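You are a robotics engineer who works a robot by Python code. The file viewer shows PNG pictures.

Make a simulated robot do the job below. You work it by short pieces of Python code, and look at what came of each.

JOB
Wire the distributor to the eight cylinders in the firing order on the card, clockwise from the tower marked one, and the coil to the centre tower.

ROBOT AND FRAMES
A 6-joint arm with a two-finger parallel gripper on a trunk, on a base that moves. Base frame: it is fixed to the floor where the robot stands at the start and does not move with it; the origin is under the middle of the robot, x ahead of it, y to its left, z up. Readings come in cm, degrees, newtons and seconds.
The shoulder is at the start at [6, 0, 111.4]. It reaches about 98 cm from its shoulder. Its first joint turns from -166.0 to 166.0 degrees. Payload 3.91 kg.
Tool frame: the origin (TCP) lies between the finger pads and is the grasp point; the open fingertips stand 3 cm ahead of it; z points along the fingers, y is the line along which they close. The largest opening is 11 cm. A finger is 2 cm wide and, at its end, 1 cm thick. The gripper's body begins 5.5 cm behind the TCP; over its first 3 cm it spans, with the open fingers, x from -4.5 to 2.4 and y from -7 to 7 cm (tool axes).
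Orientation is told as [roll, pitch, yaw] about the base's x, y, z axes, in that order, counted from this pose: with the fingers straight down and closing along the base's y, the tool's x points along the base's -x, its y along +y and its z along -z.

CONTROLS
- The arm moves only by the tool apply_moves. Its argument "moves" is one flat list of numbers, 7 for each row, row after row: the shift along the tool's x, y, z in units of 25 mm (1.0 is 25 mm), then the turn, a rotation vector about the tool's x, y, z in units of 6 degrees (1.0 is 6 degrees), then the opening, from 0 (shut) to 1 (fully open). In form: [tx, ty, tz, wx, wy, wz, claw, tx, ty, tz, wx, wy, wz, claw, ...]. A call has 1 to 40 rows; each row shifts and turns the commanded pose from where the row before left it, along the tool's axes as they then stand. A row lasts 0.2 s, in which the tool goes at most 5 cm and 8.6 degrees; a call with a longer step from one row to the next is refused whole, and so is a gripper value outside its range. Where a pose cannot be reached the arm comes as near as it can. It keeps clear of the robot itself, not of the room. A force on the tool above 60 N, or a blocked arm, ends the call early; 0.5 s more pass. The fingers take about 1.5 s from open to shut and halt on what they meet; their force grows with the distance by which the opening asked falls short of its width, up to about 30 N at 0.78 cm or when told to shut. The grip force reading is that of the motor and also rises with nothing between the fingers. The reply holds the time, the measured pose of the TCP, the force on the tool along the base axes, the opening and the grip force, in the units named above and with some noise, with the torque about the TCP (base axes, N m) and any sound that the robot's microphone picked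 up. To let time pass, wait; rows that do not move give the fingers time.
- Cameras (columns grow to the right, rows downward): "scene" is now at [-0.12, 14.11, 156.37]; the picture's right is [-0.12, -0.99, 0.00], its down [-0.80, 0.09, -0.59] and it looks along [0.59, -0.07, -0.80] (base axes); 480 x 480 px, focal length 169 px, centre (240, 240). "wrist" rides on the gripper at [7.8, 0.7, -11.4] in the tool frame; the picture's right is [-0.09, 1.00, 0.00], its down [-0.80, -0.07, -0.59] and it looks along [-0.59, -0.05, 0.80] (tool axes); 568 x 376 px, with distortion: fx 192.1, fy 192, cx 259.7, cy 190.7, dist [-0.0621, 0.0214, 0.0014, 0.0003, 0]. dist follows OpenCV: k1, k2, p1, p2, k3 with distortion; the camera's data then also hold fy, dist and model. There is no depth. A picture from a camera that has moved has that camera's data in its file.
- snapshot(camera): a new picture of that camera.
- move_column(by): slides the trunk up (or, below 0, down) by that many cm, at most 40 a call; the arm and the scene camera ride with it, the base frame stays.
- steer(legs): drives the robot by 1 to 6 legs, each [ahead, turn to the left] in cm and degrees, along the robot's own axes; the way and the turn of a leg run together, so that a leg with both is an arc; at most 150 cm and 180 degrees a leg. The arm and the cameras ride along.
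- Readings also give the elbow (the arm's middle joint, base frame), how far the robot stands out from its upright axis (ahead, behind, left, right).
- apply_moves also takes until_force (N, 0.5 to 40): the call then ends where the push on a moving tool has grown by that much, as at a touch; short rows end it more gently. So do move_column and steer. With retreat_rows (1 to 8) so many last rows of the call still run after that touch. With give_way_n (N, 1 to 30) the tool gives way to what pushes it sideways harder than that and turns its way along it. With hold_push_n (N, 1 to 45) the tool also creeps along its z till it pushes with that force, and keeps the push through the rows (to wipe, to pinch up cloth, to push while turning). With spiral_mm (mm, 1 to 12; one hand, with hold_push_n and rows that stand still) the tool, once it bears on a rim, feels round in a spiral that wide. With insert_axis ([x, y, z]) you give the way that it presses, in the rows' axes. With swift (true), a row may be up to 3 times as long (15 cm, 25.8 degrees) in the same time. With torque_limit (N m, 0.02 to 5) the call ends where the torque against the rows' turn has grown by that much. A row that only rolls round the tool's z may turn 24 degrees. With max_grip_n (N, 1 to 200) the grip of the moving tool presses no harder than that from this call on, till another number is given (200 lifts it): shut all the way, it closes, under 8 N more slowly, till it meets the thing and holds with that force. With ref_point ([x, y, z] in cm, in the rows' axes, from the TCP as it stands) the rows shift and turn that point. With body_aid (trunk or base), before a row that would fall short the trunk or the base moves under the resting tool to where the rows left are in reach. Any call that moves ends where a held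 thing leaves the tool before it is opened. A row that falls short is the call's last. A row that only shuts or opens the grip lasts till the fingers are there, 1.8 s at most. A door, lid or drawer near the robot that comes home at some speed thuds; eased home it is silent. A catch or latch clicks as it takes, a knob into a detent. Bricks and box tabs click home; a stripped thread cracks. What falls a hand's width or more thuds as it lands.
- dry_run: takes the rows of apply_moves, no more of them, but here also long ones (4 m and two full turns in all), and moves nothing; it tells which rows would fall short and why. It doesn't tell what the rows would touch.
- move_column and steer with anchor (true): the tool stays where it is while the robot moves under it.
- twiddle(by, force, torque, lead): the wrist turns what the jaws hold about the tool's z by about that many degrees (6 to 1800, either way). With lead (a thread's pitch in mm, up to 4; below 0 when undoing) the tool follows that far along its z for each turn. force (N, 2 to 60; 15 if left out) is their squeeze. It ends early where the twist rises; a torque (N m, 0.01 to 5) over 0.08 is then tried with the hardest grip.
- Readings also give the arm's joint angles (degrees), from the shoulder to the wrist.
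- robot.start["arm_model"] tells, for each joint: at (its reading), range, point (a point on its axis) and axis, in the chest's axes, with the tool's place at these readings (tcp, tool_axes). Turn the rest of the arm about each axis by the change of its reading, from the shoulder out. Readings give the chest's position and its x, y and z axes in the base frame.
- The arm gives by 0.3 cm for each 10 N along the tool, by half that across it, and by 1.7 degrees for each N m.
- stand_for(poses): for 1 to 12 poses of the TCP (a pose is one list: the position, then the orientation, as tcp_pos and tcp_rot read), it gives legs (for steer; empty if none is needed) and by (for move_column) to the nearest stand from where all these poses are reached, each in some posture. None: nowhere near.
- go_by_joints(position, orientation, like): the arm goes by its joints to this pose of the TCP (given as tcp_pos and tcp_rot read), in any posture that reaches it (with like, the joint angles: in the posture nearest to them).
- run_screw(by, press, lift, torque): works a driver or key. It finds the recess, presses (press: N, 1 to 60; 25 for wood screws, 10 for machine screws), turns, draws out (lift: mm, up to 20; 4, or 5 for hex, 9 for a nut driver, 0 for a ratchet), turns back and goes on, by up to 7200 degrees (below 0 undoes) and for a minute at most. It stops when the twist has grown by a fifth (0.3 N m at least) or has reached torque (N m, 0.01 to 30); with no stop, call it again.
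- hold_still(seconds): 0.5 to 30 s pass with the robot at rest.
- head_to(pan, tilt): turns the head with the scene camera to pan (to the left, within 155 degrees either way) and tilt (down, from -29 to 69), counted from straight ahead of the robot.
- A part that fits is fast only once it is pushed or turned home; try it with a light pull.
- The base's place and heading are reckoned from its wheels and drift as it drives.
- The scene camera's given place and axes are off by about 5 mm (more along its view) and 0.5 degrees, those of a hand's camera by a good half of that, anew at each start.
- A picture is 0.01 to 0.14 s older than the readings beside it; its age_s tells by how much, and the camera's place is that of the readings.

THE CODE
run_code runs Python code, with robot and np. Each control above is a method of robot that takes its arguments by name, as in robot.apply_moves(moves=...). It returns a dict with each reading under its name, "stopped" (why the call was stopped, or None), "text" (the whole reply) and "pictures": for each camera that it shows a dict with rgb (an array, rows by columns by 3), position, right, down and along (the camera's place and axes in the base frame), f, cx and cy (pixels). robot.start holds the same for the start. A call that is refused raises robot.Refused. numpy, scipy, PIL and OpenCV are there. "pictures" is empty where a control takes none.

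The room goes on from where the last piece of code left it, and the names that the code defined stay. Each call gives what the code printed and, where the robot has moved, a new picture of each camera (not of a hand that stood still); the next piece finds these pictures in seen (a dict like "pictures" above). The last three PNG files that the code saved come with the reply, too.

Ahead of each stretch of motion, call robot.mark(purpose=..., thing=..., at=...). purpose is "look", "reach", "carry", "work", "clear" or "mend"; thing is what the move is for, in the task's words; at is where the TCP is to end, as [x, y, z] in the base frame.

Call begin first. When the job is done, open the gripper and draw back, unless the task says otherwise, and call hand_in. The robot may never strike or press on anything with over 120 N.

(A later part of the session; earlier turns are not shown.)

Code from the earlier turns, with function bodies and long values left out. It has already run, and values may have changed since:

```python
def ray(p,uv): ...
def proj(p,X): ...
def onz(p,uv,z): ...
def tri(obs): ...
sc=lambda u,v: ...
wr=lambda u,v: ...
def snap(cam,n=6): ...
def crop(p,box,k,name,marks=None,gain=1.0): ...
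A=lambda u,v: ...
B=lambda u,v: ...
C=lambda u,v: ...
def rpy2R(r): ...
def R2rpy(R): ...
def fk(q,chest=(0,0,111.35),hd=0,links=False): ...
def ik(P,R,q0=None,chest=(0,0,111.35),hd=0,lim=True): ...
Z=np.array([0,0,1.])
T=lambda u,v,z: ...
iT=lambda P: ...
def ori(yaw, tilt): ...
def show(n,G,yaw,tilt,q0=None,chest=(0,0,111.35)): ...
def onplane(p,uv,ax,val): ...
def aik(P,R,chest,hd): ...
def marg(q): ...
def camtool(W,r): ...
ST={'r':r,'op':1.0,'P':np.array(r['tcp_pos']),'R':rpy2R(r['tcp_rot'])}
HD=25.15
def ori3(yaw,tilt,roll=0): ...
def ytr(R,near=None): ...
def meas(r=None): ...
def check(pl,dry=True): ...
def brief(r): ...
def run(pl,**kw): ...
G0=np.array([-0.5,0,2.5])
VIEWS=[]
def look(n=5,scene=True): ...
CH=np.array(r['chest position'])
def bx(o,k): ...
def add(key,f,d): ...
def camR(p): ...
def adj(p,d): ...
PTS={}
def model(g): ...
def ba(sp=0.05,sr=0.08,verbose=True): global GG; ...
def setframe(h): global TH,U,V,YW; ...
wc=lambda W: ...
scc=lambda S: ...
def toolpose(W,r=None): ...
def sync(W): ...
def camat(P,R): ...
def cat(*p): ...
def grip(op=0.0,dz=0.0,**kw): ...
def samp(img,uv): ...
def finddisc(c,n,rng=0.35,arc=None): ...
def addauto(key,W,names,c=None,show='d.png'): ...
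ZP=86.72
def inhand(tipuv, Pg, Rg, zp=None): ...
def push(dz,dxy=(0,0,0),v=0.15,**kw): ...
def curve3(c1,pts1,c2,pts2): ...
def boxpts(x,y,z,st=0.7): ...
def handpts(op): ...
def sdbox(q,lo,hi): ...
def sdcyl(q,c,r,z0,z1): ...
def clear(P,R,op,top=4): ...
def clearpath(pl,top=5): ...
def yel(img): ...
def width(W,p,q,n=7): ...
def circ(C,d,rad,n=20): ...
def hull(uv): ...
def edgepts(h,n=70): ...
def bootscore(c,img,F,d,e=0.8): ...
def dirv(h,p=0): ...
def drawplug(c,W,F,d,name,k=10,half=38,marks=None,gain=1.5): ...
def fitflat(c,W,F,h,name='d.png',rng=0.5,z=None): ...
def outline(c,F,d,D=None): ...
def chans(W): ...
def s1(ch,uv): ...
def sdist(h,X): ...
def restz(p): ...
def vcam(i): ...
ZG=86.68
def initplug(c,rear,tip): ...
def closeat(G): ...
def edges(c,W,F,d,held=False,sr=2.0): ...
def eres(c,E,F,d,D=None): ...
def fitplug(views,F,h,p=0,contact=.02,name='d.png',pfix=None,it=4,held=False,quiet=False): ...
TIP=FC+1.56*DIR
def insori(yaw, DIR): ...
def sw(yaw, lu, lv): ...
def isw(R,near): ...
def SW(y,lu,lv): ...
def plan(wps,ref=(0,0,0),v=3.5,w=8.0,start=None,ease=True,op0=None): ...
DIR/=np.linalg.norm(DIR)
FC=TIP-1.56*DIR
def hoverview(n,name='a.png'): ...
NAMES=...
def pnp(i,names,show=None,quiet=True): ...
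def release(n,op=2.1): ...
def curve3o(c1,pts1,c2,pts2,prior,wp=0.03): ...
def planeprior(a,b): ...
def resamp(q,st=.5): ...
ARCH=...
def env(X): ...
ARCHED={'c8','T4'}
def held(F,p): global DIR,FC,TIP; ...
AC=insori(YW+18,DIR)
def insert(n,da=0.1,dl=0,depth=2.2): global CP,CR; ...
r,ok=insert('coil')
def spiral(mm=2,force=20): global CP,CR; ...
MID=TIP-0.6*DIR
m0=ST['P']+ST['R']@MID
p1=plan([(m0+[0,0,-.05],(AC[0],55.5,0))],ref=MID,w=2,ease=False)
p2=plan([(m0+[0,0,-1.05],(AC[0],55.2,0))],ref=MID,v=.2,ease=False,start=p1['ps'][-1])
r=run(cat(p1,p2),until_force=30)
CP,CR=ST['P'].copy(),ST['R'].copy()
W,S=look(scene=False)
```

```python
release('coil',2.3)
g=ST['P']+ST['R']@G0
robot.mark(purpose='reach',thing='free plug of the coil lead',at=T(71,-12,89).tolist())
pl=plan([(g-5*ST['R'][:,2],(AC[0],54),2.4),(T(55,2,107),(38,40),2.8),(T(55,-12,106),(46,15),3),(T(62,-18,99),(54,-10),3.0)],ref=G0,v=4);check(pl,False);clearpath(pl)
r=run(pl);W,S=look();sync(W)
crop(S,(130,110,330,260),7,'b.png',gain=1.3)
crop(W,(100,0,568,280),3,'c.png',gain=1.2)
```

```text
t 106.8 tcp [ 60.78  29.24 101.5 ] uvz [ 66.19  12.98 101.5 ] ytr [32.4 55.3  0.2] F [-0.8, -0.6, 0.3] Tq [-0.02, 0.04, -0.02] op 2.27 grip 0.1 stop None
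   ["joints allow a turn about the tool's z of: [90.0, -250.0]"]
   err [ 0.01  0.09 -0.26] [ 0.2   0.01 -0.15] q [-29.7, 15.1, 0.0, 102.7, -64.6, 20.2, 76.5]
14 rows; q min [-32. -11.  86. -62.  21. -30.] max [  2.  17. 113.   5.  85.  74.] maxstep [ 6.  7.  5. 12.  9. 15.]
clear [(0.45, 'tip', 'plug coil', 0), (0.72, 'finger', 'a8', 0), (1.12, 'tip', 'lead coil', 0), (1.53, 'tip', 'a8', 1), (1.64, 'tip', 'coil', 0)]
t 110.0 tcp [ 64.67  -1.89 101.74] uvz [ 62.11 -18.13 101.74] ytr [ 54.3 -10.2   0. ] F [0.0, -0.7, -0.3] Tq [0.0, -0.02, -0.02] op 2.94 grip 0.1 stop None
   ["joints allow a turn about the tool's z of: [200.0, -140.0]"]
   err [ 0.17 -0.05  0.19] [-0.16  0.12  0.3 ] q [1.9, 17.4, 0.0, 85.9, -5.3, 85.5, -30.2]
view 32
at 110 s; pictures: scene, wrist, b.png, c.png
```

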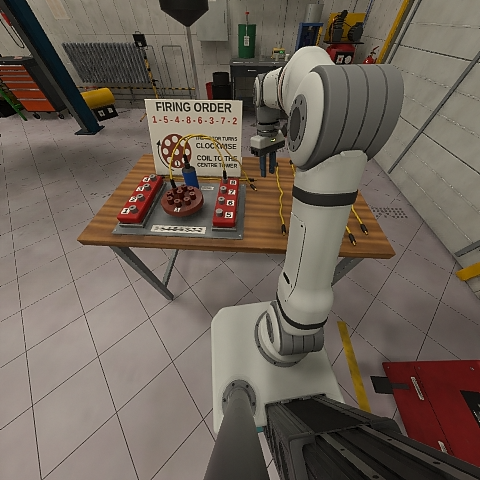

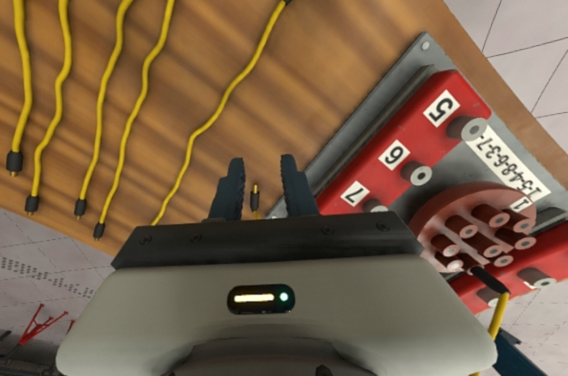

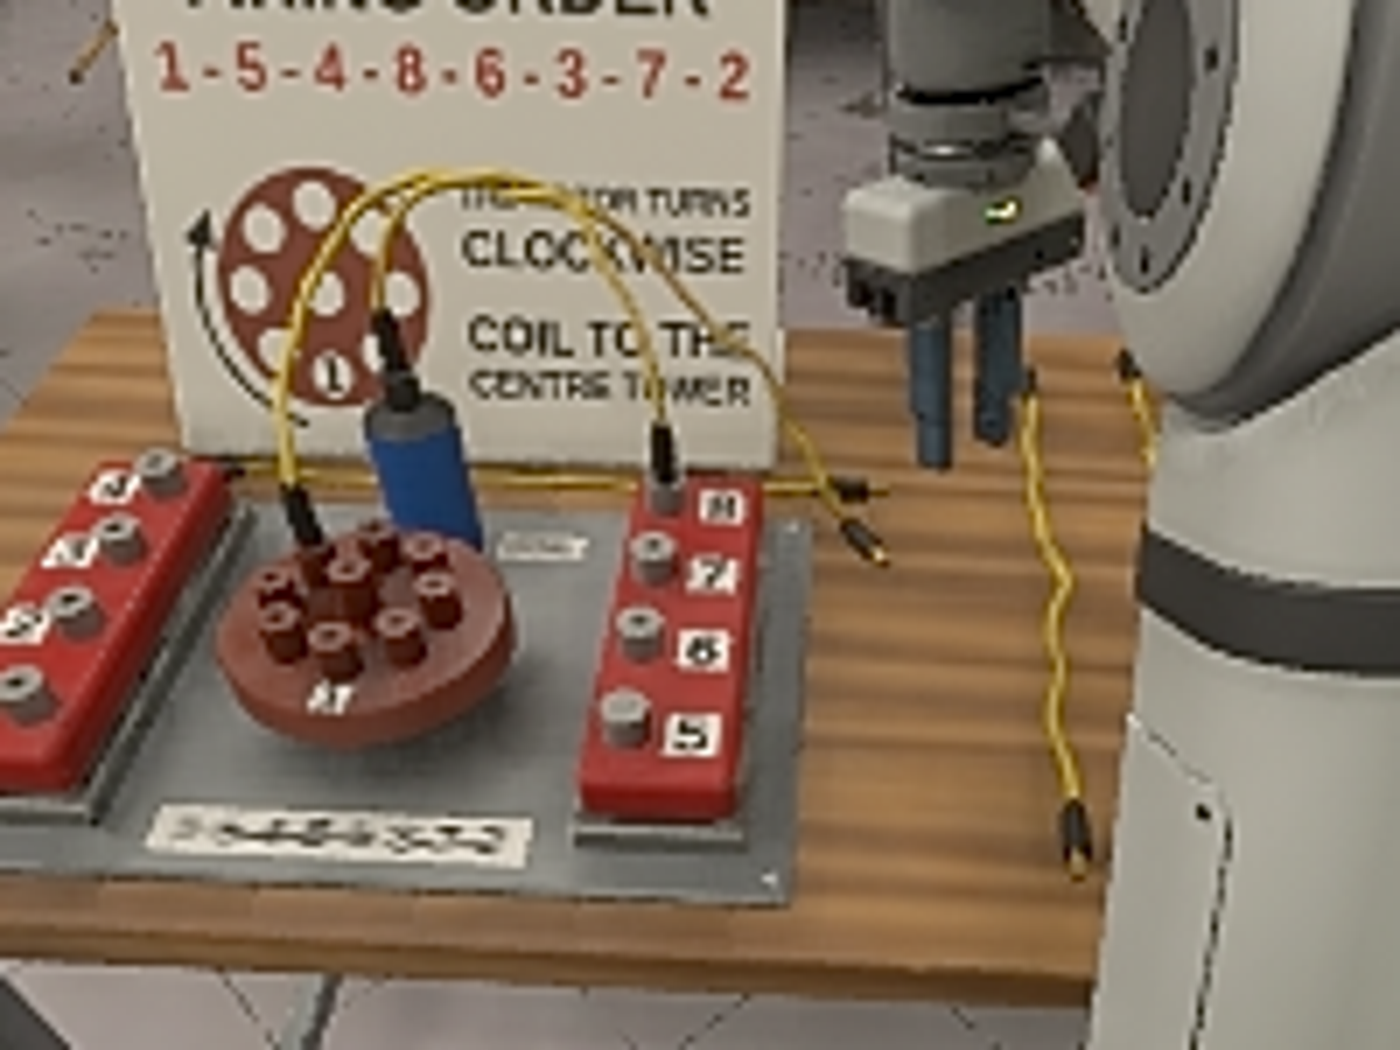

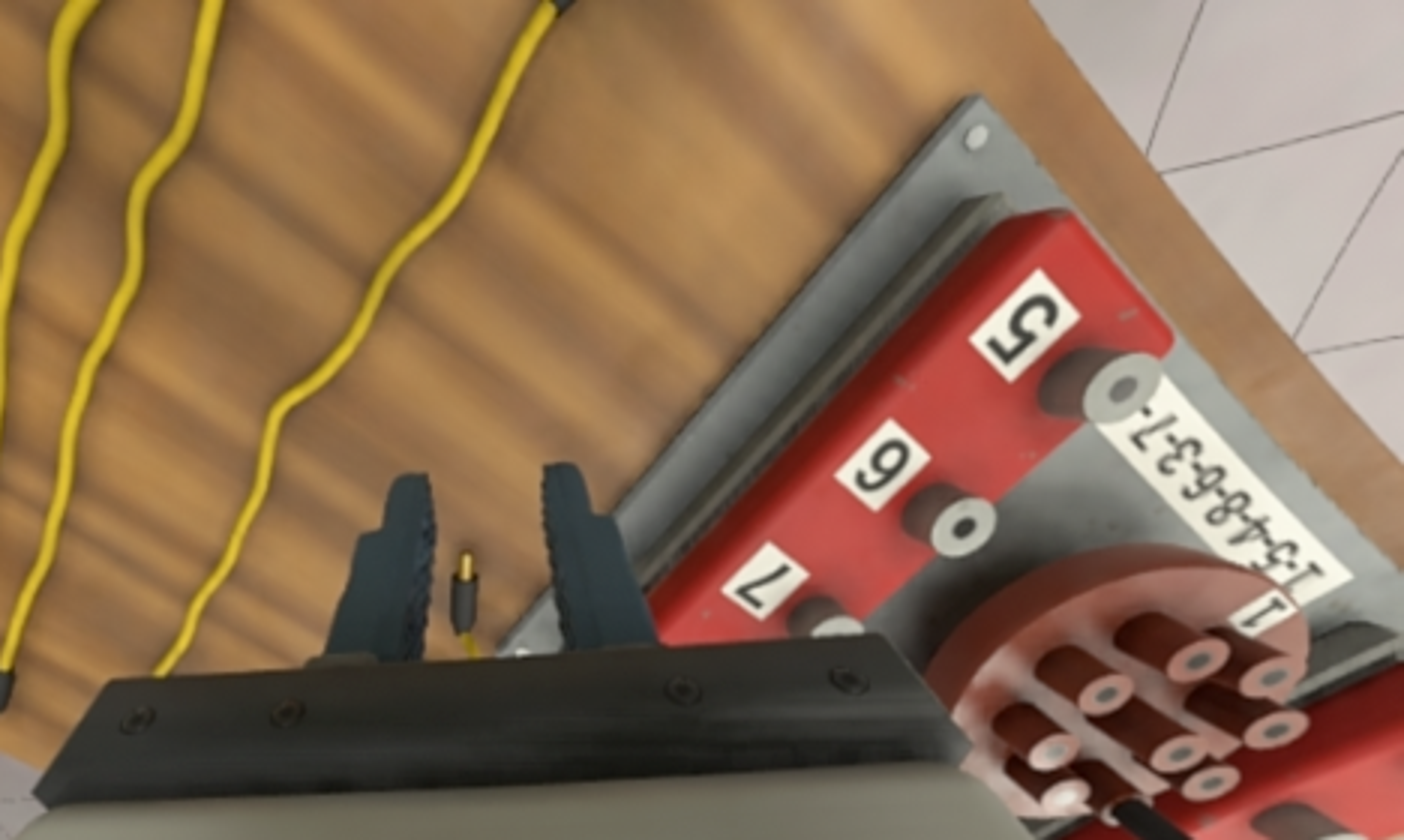

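```python
c,Wv=vcam(-1);f=bx((100,0),3);F,h=initplug(c,f(463,633),f(466,553));F,h,p,_=fitplug([vcam(-1)],F,h,0,name='a.png')
cs=scc(S);k=bx((130,110),7);print('rear by stereo',iT(tri([(c,f(463,633)),(cs,k(842,524))])[0]),'tip',iT(tri([(c,f(466,553)),(cs,k(888,564))])[0]))
print('cable',tri([(c,f(476,657)),(cs,k(828,495))]))
# lead's course, from the settled wrist view before the coil and the scene view now
c27=vcam(27)[0];g=bx((0,0),4)
cb=curve3o(cs,[k(*x) for x in[(842,524),(820,480),(790,425),(765,370),(730,340),(680,280),(630,225)]],c27,[g(*x) for x in[(75,88),(150,185),(230,290),(300,390),(355,490),(420,570),(510,700),(590,800),(680,880)]],lambda X:0);print(cb)
for t in(15,22,30):
    R=ori3(h+180,-t);G=F-1.92*dirv(h);P=G-R@G0;print(t,aik(P,R,CH,HD).round(0),clear(P,R,2.8,5))
```

```text
plug front [ 69.48 -14.41  86.76] heading from u -148.4 pitch -0.8 above rest 0.00 rms 0.227 [91]
rear by stereo [ 72.55 -12.44  86.7 ] tip [ 68.16 -15.32  87.01]
cable (array([72.89,  7.04, 88.9 ]), [0.24, 0.24])
[[ 72.76 -12.39  86.59   0.  ]
 [ 73.38 -10.81  89.46   0.01]
 [ 73.87  -8.77  92.99   0.02]
 [ 74.23  -7.18  96.33   0.01]
 [ 73.07  -5.18  98.75   0.02]
 [ 72.37  -2.5  102.54   0.05]
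 [ 71.55  -0.09 105.71   0.  ]]
15 [ -1.  39.  71.  -5.  84. -19.] [(0.24, 'tip', 'table'), (0.63, 'tip', 'plate'), (1.75, 'finger', 'plate'), (2.38, 'body', 'bankR'), (2.74, 'finger', 'bankR')]
22 [ -2.  43.  64.  -7.  93. -18.] [(0.2, 'tip', 'table'), (0.6, 'tip', 'plate'), (1.59, 'finger', 'plate'), (2.31, 'body', 'bankR'), (2.73, 'finger', 'bankR')]
30 [ -3.  49.  56.  -9. 103. -18.] [(0.16, 'tip', 'table'), (0.5, 'tip', 'plate'), (1.39, 'finger', 'plate'), (2.33, 'body', 'bankR'), (2.59, 'finger', 'table')]
at 110 s; pictures: a.png
```

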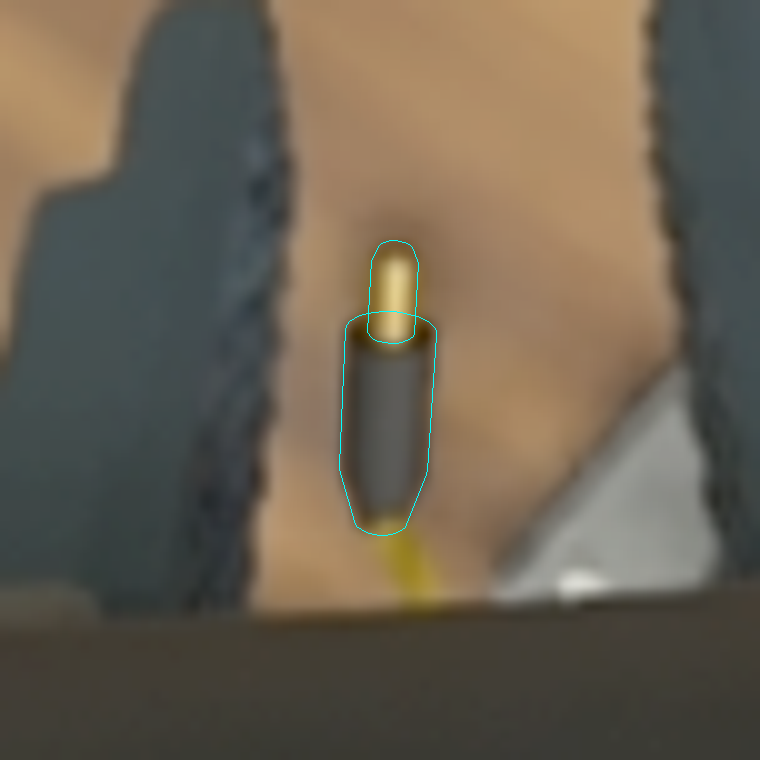

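```python
G=F-1.92*dirv(h);G[2]=ZG+.08;y=h+180+360*round((ST['yaw']-h-180)/360)
ARCH['ac']=resamp(np.r_[cb[:,:3],[[70.5,4,110],[69,9,111],[68.3,12.5,107],[68.3,13.5,102.6]]])
pl=plan([(G-0.0*dirv(h)+[0,0,4.5],(y,-7),2.7),(G+[0,0,.45],(y,-9),2.6),(G,(y,-29),2.5)],ref=G0,v=3,w=6);check(pl,False);clearpath(pl)
r=run(pl);W,S=look();sync(W)
crop(W,(190,110,350,230),7,'b.png',gain=1.3);crop(S,(150,110,300,220),8,'c.png',gain=1.3)
F,h,p,_=fitplug([vcam(-1)],F,h,0,name='a.png')
print('G0',iT(ST['P']+ST['R']@G0),'wanted',iT(F-1.92*dirv(h)))
```

```text
11 rows; q min [ -3.  19.  57.  -9.  77. -29.] max [  2.  48.  84.  -3. 102. -18.] maxstep [1. 4. 6. 2. 7. 3.]
clear [(-0.24, 'body', 'ac', 9), (0.17, 'tip', 'table', 10), (0.3, 'finger', 'ac', 10), (0.63, 'tip', 'plate', 10), (1.01, 'tip', 'ac', 10)]
t 112.5 tcp [72.79  5.4  89.37] uvz [ 71.8  -13.12  89.37] ytr [ 46.2 -28.8   0.1] F [-0.1, 0.4, -0.2] Tq [0.01, 0.03, 0.01] op 2.48 grip 0.0 stop None
   ["joints allow a turn about the tool's z of: [190.0, -150.0]"]
   err [ 0.05 -0.11  0.18] [ 0.2  -0.08 -0.02] q [-2.5, 47.9, 0.0, 57.8, -8.9, 101.8, -18.1]
view 33
plug front [ 69.33 -14.29  87.04] heading from u -144.0 pitch -7.4 above rest 0.00 rms 0.332 [19]
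G0 [ 71.13 -13.49  86.86] wanted [ 70.89 -13.16  87.04]
at 112 s; pictures: scene, wrist, b.png, c.png, a.png
```

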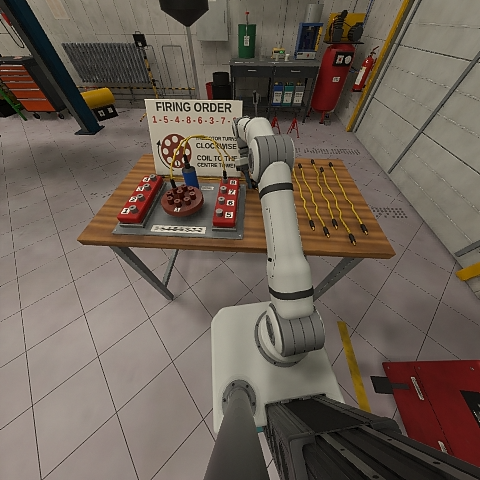

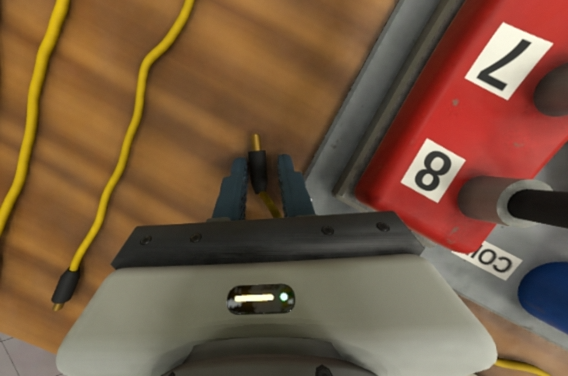

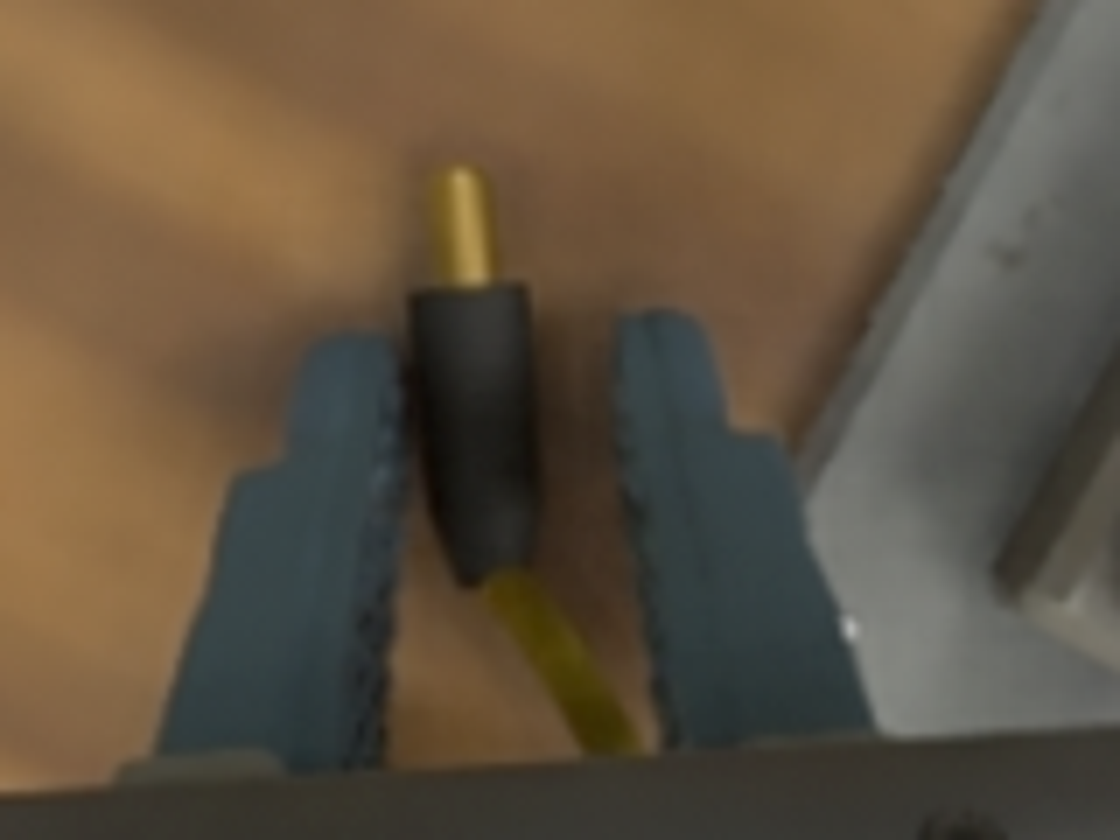

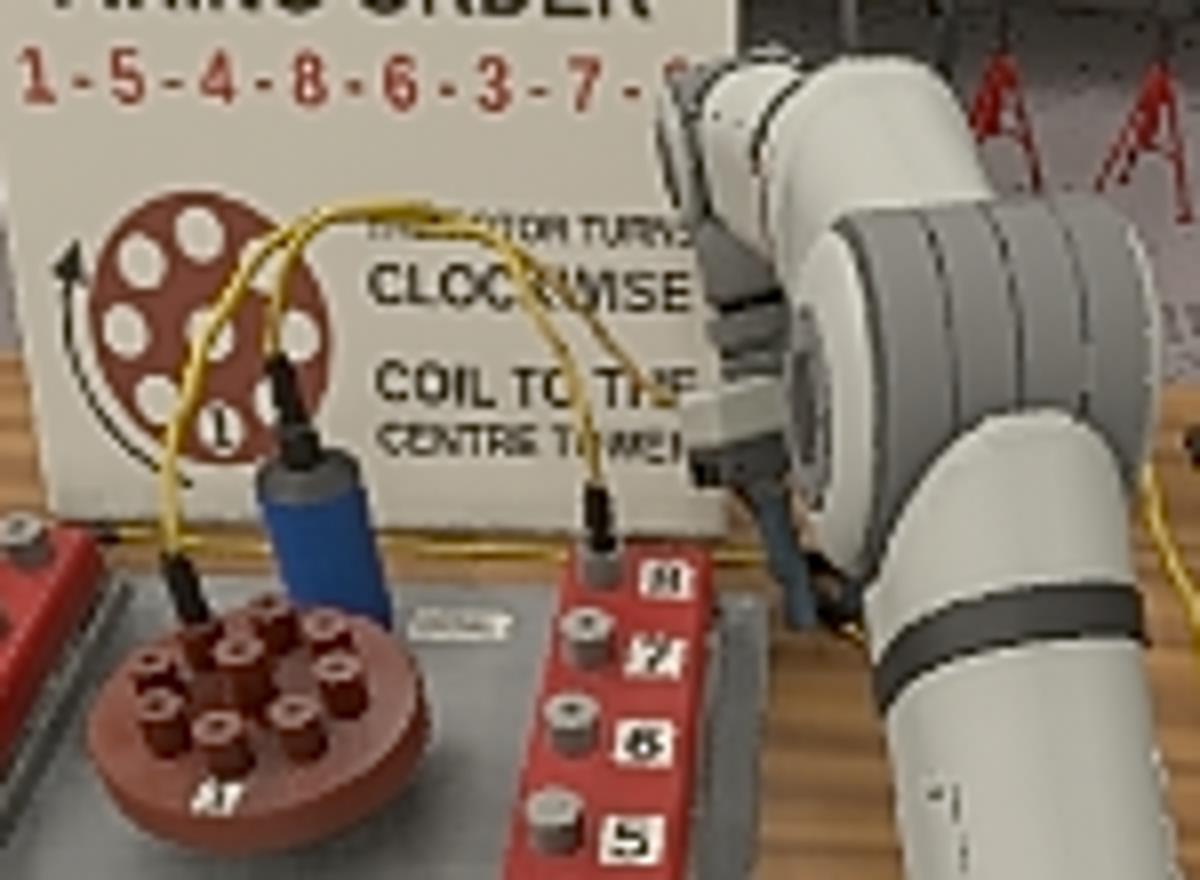

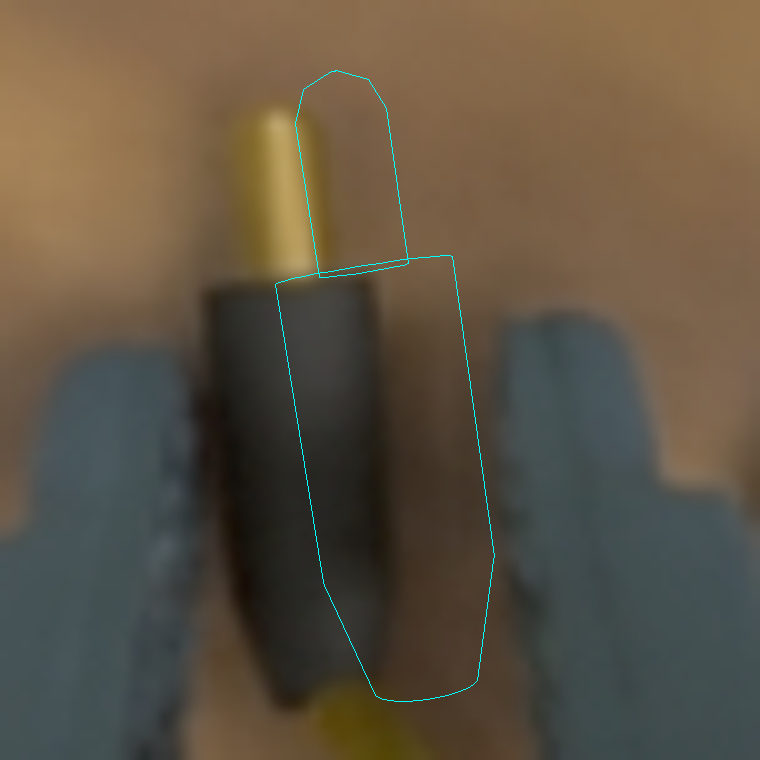

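```python
def findplug(i,F,h,rng=1.0,name='a.png',ps=(-10,0,8)):
    c,Wv=vcam(i);img=Wv['rgb'];Cn=F-1.6*dirv(h);gr=np.arange(-rng,rng+.01,.25)
    b=max((bootscore(c,img,np.r_[Cn[:2]+[a,b_],ZP]+1.6*dirv(h+dh),dirv(h+dh),1.6),a,b_,dh) for a in gr for b_ in gr for dh in((-10,0,10) if rng<=1 else(-30,-15,0,15,30)))
    h=h+b[3];F=np.r_[Cn[:2]+b[1:3],ZP]+1.6*dirv(h);best=None
    for p0 in ps:
        F_,h_,p_,Es=fitplug([(c,Wv)],np.r_[F[:2],restz(p0)],h,p0,name=None);e=np.abs(eres(c,Es[0],F_,dirv(h_,p_))).mean()
        if best is None or e<best[0]: best=(e,F_,h_,p_)
    if name: drawplug(c,Wv,best[1],dirv(*best[2:]),name,gain=1.8)
    return best[1:]
F,h,p=findplug(-1,T(69.48,-14.41,ZP),YW-148.4)
print(p,'G0',iT(ST['P']+ST['R']@G0),'wanted',iT(F-1.92*dirv(h)))
c,Wv=vcam(-1);cs=scc(VIEWS[-1]['S']);crop(VIEWS[-1]['S'],(240,172,270,197),36,'b.png',gain=1.6,marks=proj(cs,[F,F+1.6*dirv(h,p),F-3.6*dirv(h,p)]))
```

```text
plug front [ 69.73 -14.8   86.72] heading from u -148.1 pitch 2.2 above rest -0.00 rms 0.451 [85]
plug front [ 69.73 -14.8   86.72] heading from u -148.1 pitch 2.3 above rest -0.00 rms 0.451 [85]
plug front [ 69.73 -14.8   86.72] heading from u -148.1 pitch 2.1 above rest -0.00 rms 0.453 [85]
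2.1796405088946194 G0 [ 71.13 -13.49  86.86] wanted [ 71.36 -13.78  86.72]
at 112 s; pictures: a.png, b.png
```

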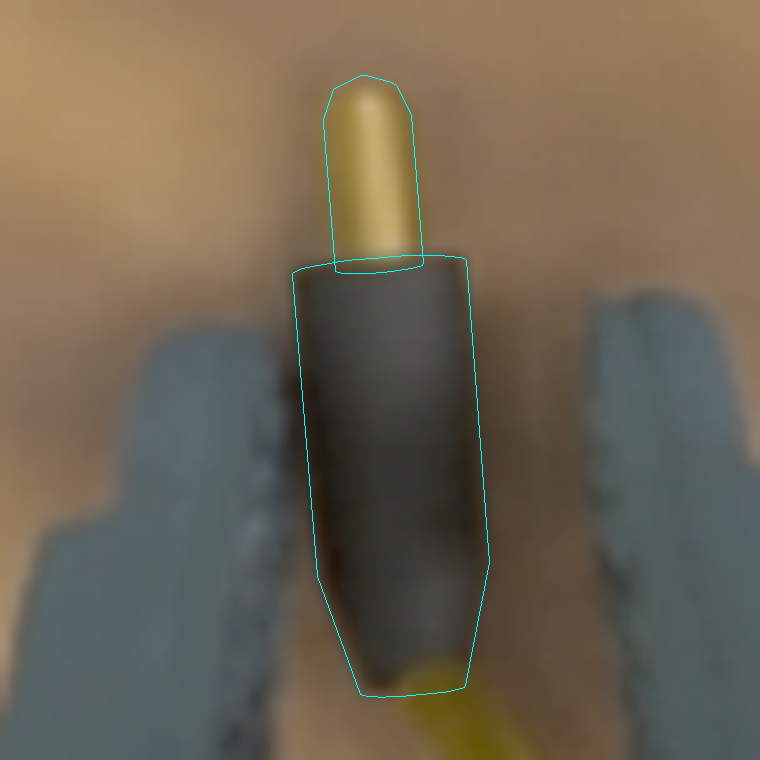

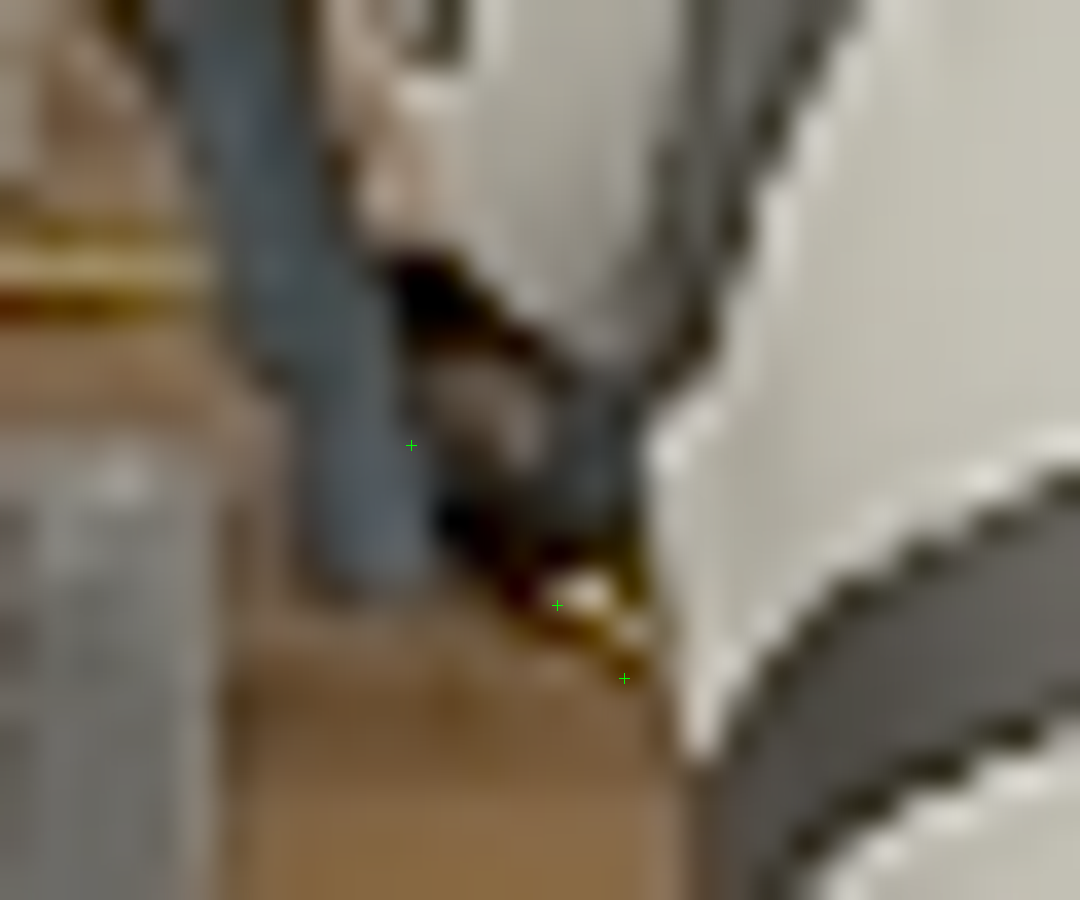

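```python
_held=held
def held(F,p):
    _held(F,p);FC[1]=TIP[1]=0.01
G=F-1.92*dirv(h);G[2]=ZG;H0=h
r=closeat(G);W,S=look(scene=False);sync(W);F[2]=ZP;held(F,0.5)
AT=insori(YW,DIR);print(AT);ARCH.pop('ac');ARCHED.add('coil')
robot.mark(purpose='carry',thing='coil lead to the centre tower',at=(PTS['TC']-ori3(*AT)@TIP).tolist())
g=ST['P']+ST['R']@G0
pl=plan([(g+T(0,-.5,7),(46,-22)),(T(68,-11,111),(40,5)),(T(58,-1,117),(28,32)),(T(52.5,10,111),(18,46)),(T(53.7,13.4,104.5),(YW,52))],ref=G0,v=4,w=8);check(pl,False);clearpath(pl)
d=robot.dry_run(moves=pl['rows'].ravel().tolist())['text'];print(d)
if d.startswith('every') and 1.2<ST['r']['opening']<1.45:
    r=run(pl);W,S=look();sync(W)
    crop(W,(0,0,480,260),3,'b.png',gain=1.3)
```

```text
t 113.1 tcp [73.12  5.07 89.13] uvz [ 72.04 -13.53  89.13] ytr [ 46.2 -28.9   0.1] F [-0.1, -0.7, 2.4] Tq [-0.07, 0.01, -0.01] op 1.34 grip 29.7 stop None
   ["joints allow a turn about the tool's z of: [190.0, -150.0]"]
   err [ 0.06 -0.13  0.02] [-0.03  0.1   0.04] q [-2.2, 48.3, 0.0, 57.4, -9.0, 101.8, -18.4]
view 34
held shift [0.05 0.01] FC [1.2  0.01 3.39] DIR [0.87 0.   0.49] alpha 60.6 face beyond finger corner 0.41 axis over low corner 0.65
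(14.6, np.float64(60.62694688271494), np.float64(-3.300203370728406e-10))
18 rows; q min [-48.  -5.  56. -59.  52. -20.] max [ -1.  47. 107.   1. 102.  91.] maxstep [ 7.  7.  7.  9.  7. 13.]
clear [(2.0, 'tip', 'table', 0), (2.34, 'tip', 'plate', 0), (3.48, 'finger', 'plate', 0), (4.02, 'body', 'bankR', 0), (4.26, 'finger', 'bankR', 0)]
every row is in reach
t 117.2 tcp [ 46.12  25.92 105.71] uvz [ 51.16  13.46 105.71] ytr [14.8 51.8 -0.2] F [-0.3, 0.4, -1.0] Tq [0.02, -0.01, 0.01] op 1.34 grip 29.8 stop None
   ["joints allow a turn about the tool's z of: [80.0, -260.0]"]
   err [-0.26 -0.01  0.06] [-0.23  0.15  0.16] q [-48.9, 5.4, 0.0, 107.3, -58.5, 52.6, 90.8]
view 35
at 117 s; pictures: scene, wrist, a.png, b.png
```

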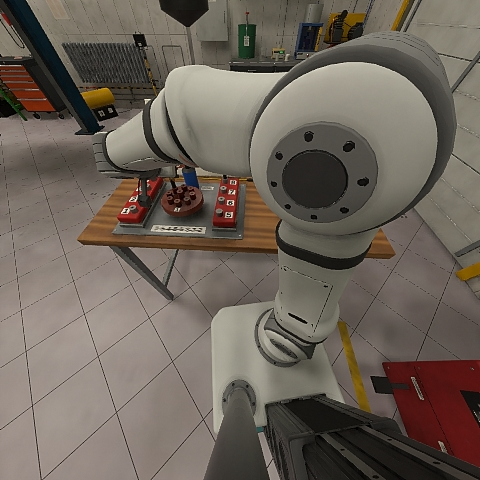

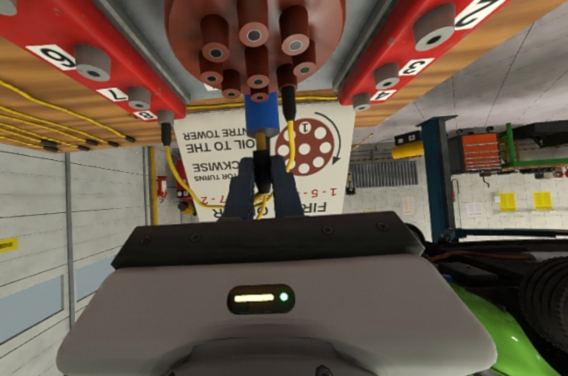

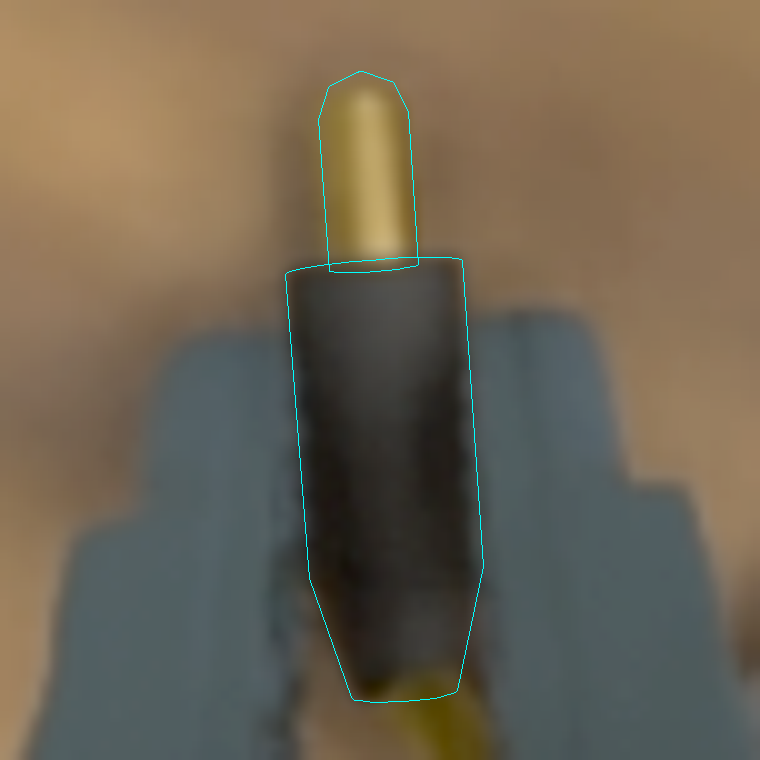

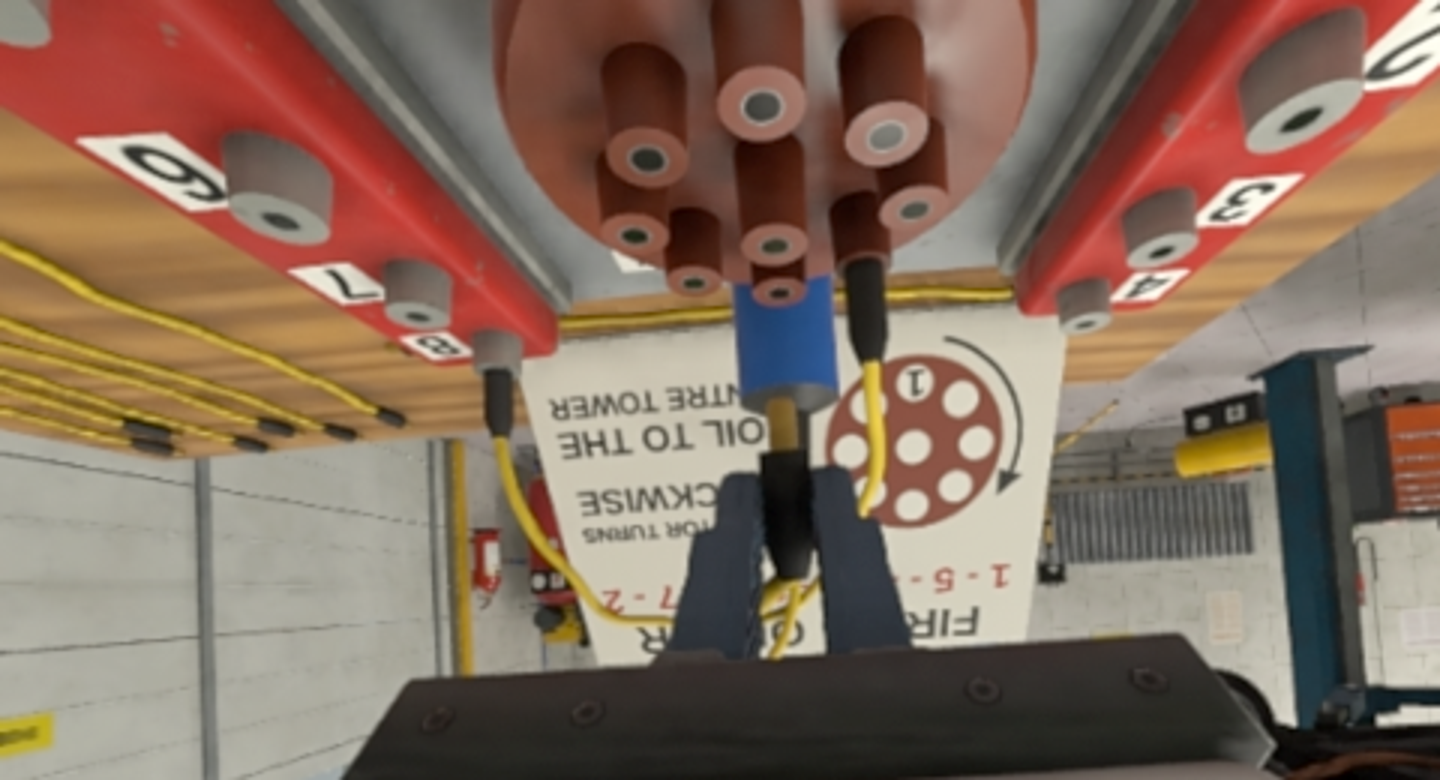

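```python
def hover(n,A,names,names2=None,via=None):
    ST['P'],ST['R']=pnp(-1,names)
    X=PTS[n]+0.1*dirv(A[0])
    pl=plan((via or [])+[(X+[0,0,0.55],A)],ref=TIP,v=2.2,w=5);check(pl,False);clearpath(pl)
    r=run(pl);W,S=look(scene=False)
    if names2: ST['P'],ST['R']=pnp(-1,names2)
    else: sync(W)
    hoverview(n)
hover('TC',AT,['T1','T2','T3','T5','T6','T7','T8','TC','c2','c3','c6','c7'],['T1','T2','T8','T3','T7','c2','c6'])
```

```text
pnp shift uvz [ 0.06 -0.02 -0.  ] [ 0.03 -0.02 -0.05] {'T1': 0.1, 'T2': 0.2, 'T3': 0.1, 'T5': 0.3, 'T6': 0.0, 'T7': 0.1, 'T8': 0.0, 'TC': 0.1, 'c2': 0.2, 'c3': 0.1, 'c6': 0.1, 'c7': 0.1}
4 rows; q min [-49.   6. 109. -78.  50.  95.] max [-49.   9. 115. -62.  52. 112.] maxstep [0. 1. 3. 8. 1. 9.]
clear [(2.51, 'tip', 'plug T4', 3), (2.52, 'tip', 'TC', 3), (2.81, 'tip', 'a8', 3), (3.76, 'tip', 'T7', 3), (3.77, 'tip', 'T3', 3)]
t 118.4 tcp [ 47.15  26.38 100.44] uvz [ 52.28  13.64 100.44] ytr [14.5 60.6 -0.1] F [-0.3, -1.0, 0.0] Tq [-0.01, 0.03, 0.01] op 1.34 grip 29.3 stop None
   ["joints allow a turn about the tool's z of: [60.0, -280.0]"]
   err [-0.07  0.11 -0.15] [-0.1   0.   -0.07] q [-49.5, 9.5, 0.0, 115.2, -78.3, 50.4, 112.3]
view 36
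pnp shift uvz [ 0.12 -0.06 -0.11] [-0.54 -0.01 -0.  ] {'T1': 2.4, 'T2': 2.8, 'T8': 1.0, 'T3': 6.5, 'T7': 0.6, 'c2': 4.6, 'c6': 0.1}
tip - socket [ 0.32 -0.01  0.35]
at 119 s; pictures: scene, wrist, a.png
```

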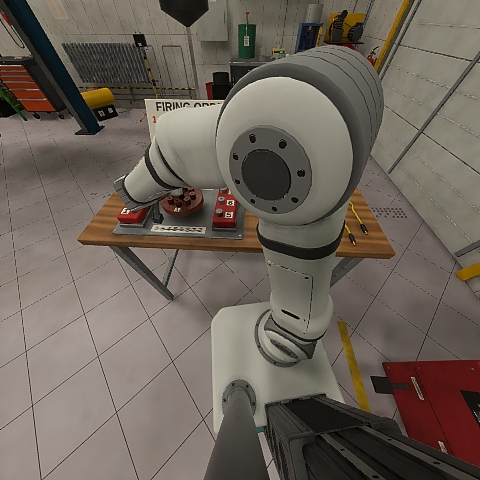

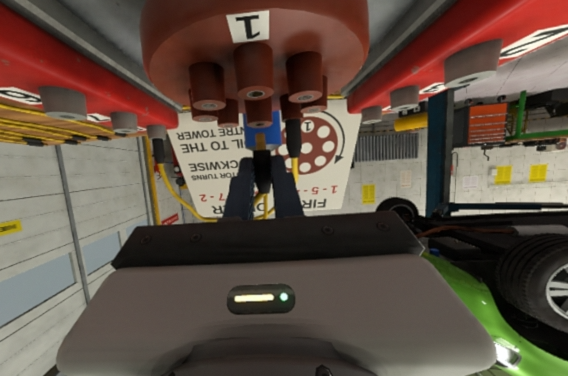

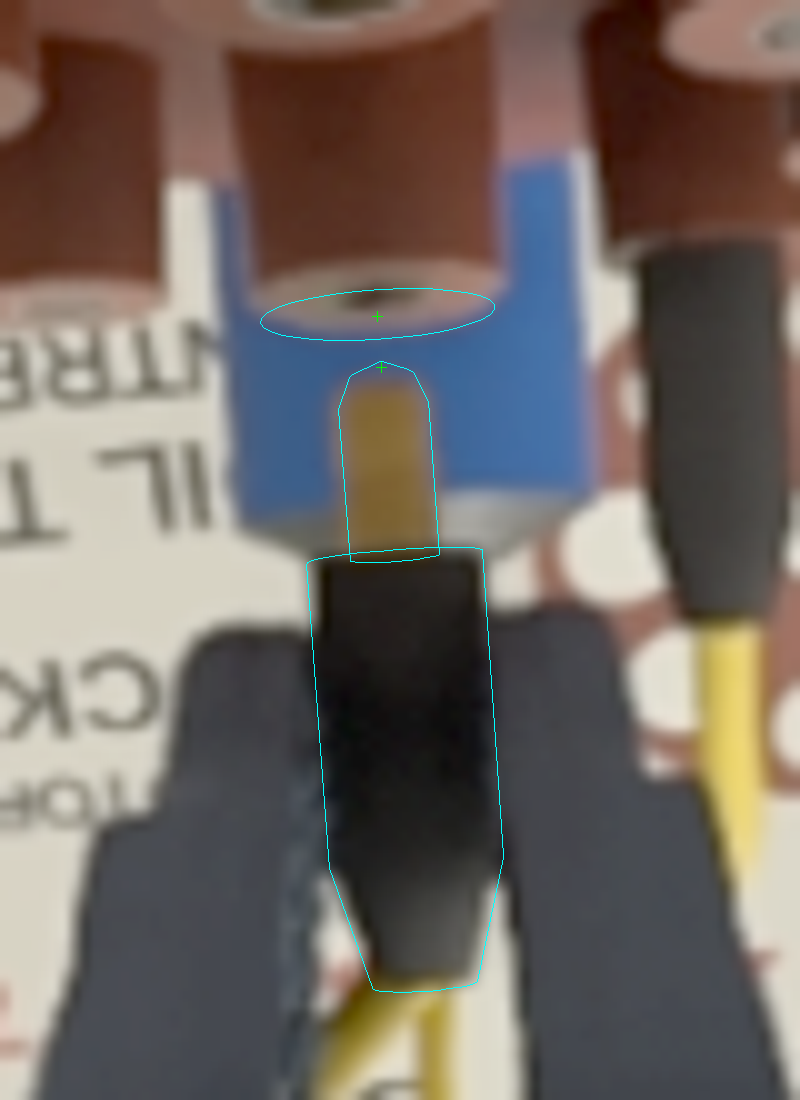

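```python
def insert(n,da=0.1,dl=0,depth=2.2):
    global CP,CR
    a=ytr(ST['R'],ST['yaw']);X=PTS[n]+da*dirv(a[0])+dl*dirv(a[0]+90)
    robot.mark(purpose='work',thing='press the plug home in '+NAMES[n],at=(X-1.56*Z-ST['R']@TIP).tolist())
    p1=plan([(X+[0,0,0.2],a)],ref=TIP,v=0.4,ease=False);p2=plan([(X+[0,0,-1.0],a)],ref=TIP,v=0.25,ease=False,start=p1['ps'][-1])
    r=run(cat(p1,p2),until_force=14)
    P,R=meas(r);dz=(P+R@TIP-PTS[n])[2];print('tip',iT(P+R@TIP-PTS[n]))
    if (r['stopped'] or r['ft_force'][2]>11) and dz>-0.45: return r,False
    t0=ST['P']+ST['R']@TIP
    r=run(plan([(np.r_[t0[:2],X[2]-depth],a)],ref=TIP,v=0.25,ease=False),until_force=28)
    P,R=meas(r);print('tip',iT(P+R@TIP-PTS[n]));CP,CR=ST['P'].copy(),ST['R'].copy()
    return r,'snap' in r['text']
v=VIEWS[-1];Pm,Rm=toolpose(v['W'],v['r']);print('planned',iT(v['P']+v['R']@TIP-PTS['TC']),'read',iT(Pm+Rm@TIP-PTS['TC']))
ST['P'],ST['R']=v['P'],v['R']
r,ok=insert('TC',0.07);print(ok)
W,S=look(scene=False);sync(W);hoverview('TC')
```

```text
planned [0.1  0.   0.55] read [0.21 0.09 0.47]
t 120.1 tcp [47.03 26.38 99.09] uvz [52.16 13.67 99.09] ytr [14.5 60.6 -0.1] F [-2.7, -1.4, 5.3] Tq [0.01, 0.02, 0.05] op 1.34 grip 30.1 stop None
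   ["joints allow a turn about the tool's z of: [50.0, -280.0]"]
   err [-0.16  0.12  0.05] [-0.15 -0.01 -0.06] q [-49.6, 10.5, 0.0, 116.3, -80.0, 50.1, 115.0]
tip [-0.06  0.14 -0.96]
t 121.3 tcp [47.14 26.29 98.37] uvz [52.24 13.56 98.37] ytr [14.7 61.4  0.1] F [-4.3, -2.6, 12.8] Tq [0.0, -0.14, 0.0] op 1.34 grip 29.6 stop None
   ["joints allow a turn about the tool's z of: [50.0, -290.0]", 'heard: snap']
   err [-0.05  0.03  0.53] [ 0.33 -0.71  0.06] q [-49.8, 11.2, 0.0, 117.2, -82.1, 50.2, 117.9]
tip [ 0.08  0.05 -1.64]
True
view 37
tip - socket [ 0.13  0.07 -1.58]
at 121 s; pictures: scene, wrist, a.png
```

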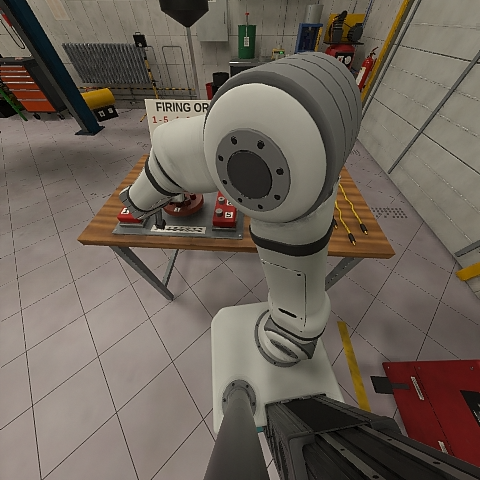

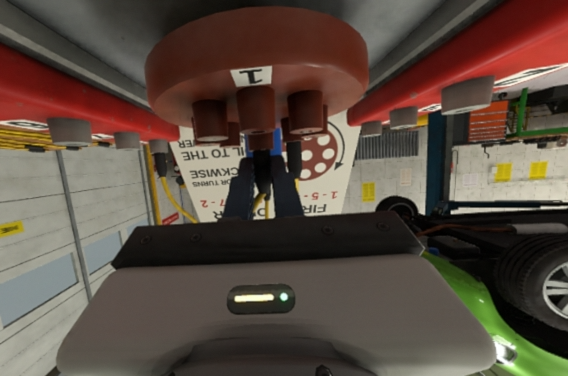

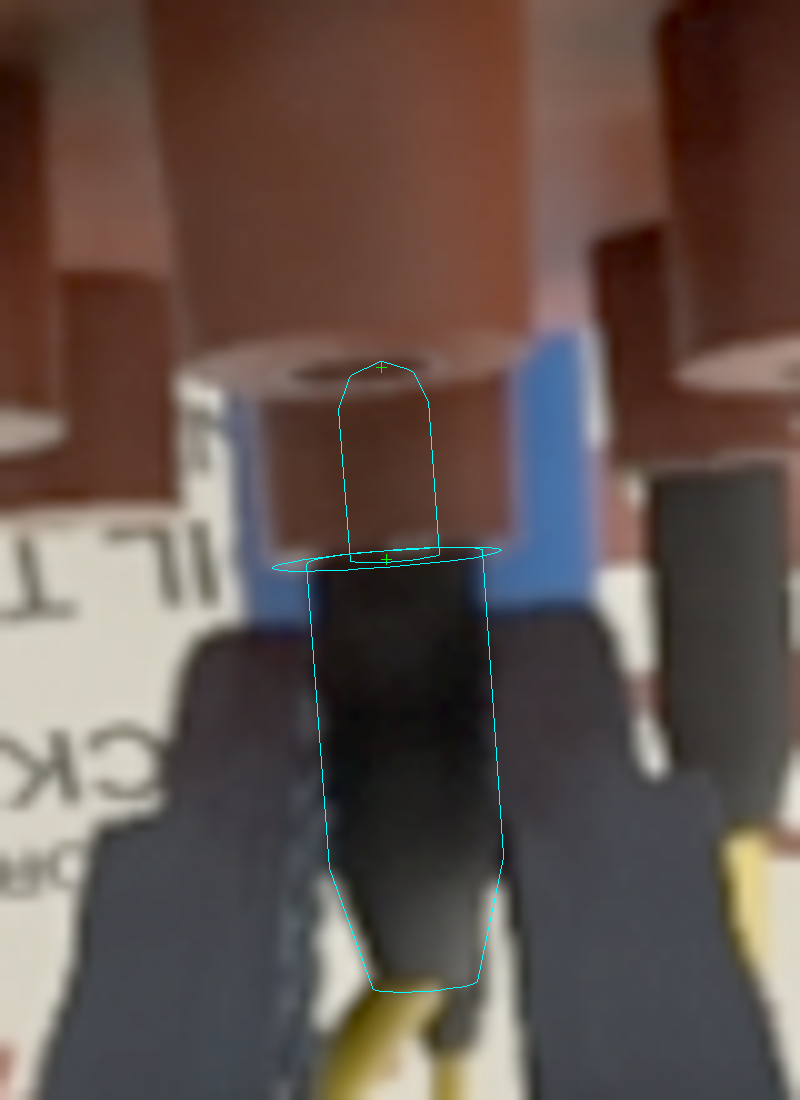

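```python
release('TC',2.2)
g=ST['P']+ST['R']@G0
robot.mark(purpose='reach',thing='third ignition lead',at=T(48,-25,89).tolist())
pl=plan([(g-4*ST['R'][:,2],(YW,58),2.3),(T(46,6,104),(YW+6,44),2.6),(T(45,-11,106),(YW+14,22),2.8)],ref=G0,v=4);check(pl,False);clearpath(pl)
r=run(pl);W,S=look();sync(W)
crop(S,(130,110,290,240),8,'b.png',gain=1.3)
crop(W,(100,0,568,300),3,'c.png',gain=1.2)
```

```text
t 122.2 tcp [47.32 26.34 98.25] uvz [52.43 13.56 98.25] ytr [14.7 60.7  0. ] F [0.5, 1.0, 0.1] Tq [-0.01, -0.01, 0.03] op 2.18 grip 0.2 stop None
   ["joints allow a turn about the tool's z of: [50.0, -290.0]"]
   err [ 0.13  0.08 -0.14] [ 0.02 -0.07  0.1 ] q [-49.4, 11.3, 0.0, 116.8, -81.4, 49.8, 116.9]
10 rows; q min [-53. -23. 117. -78.  50.  12.] max [-14.  10. 122.  -4.  61. 114.] maxstep [ 9.  6.  2. 11.  3. 15.]
clear [(0.51, 'tip', 'plug TC', 0), (1.23, 'tip', 'lead TC', 0), (1.47, 'tip', 'TC', 0), (1.91, 'tip', 'T2', 0), (2.0, 'tip', 'T8', 0)]
t 124.8 tcp [ 45.05   0.19 108.03] uvz [ 43.64 -11.17 108.03] ytr [28.4 22.2  0. ] F [0.0, 0.2, -0.7] Tq [0.01, -0.01, 0.01] op 2.81 grip 0.1 stop None
   ["joints allow a turn about the tool's z of: [160.0, -180.0]"]
   err [-0.04  0.16 -0.1 ] [ 0.1  -0.18 -0.2 ] q [-14.1, -22.6, 0.0, 120.0, -4.6, 60.8, 12.4]
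view 38
at 125 s; pictures: scene, wrist, b.png, c.png
```

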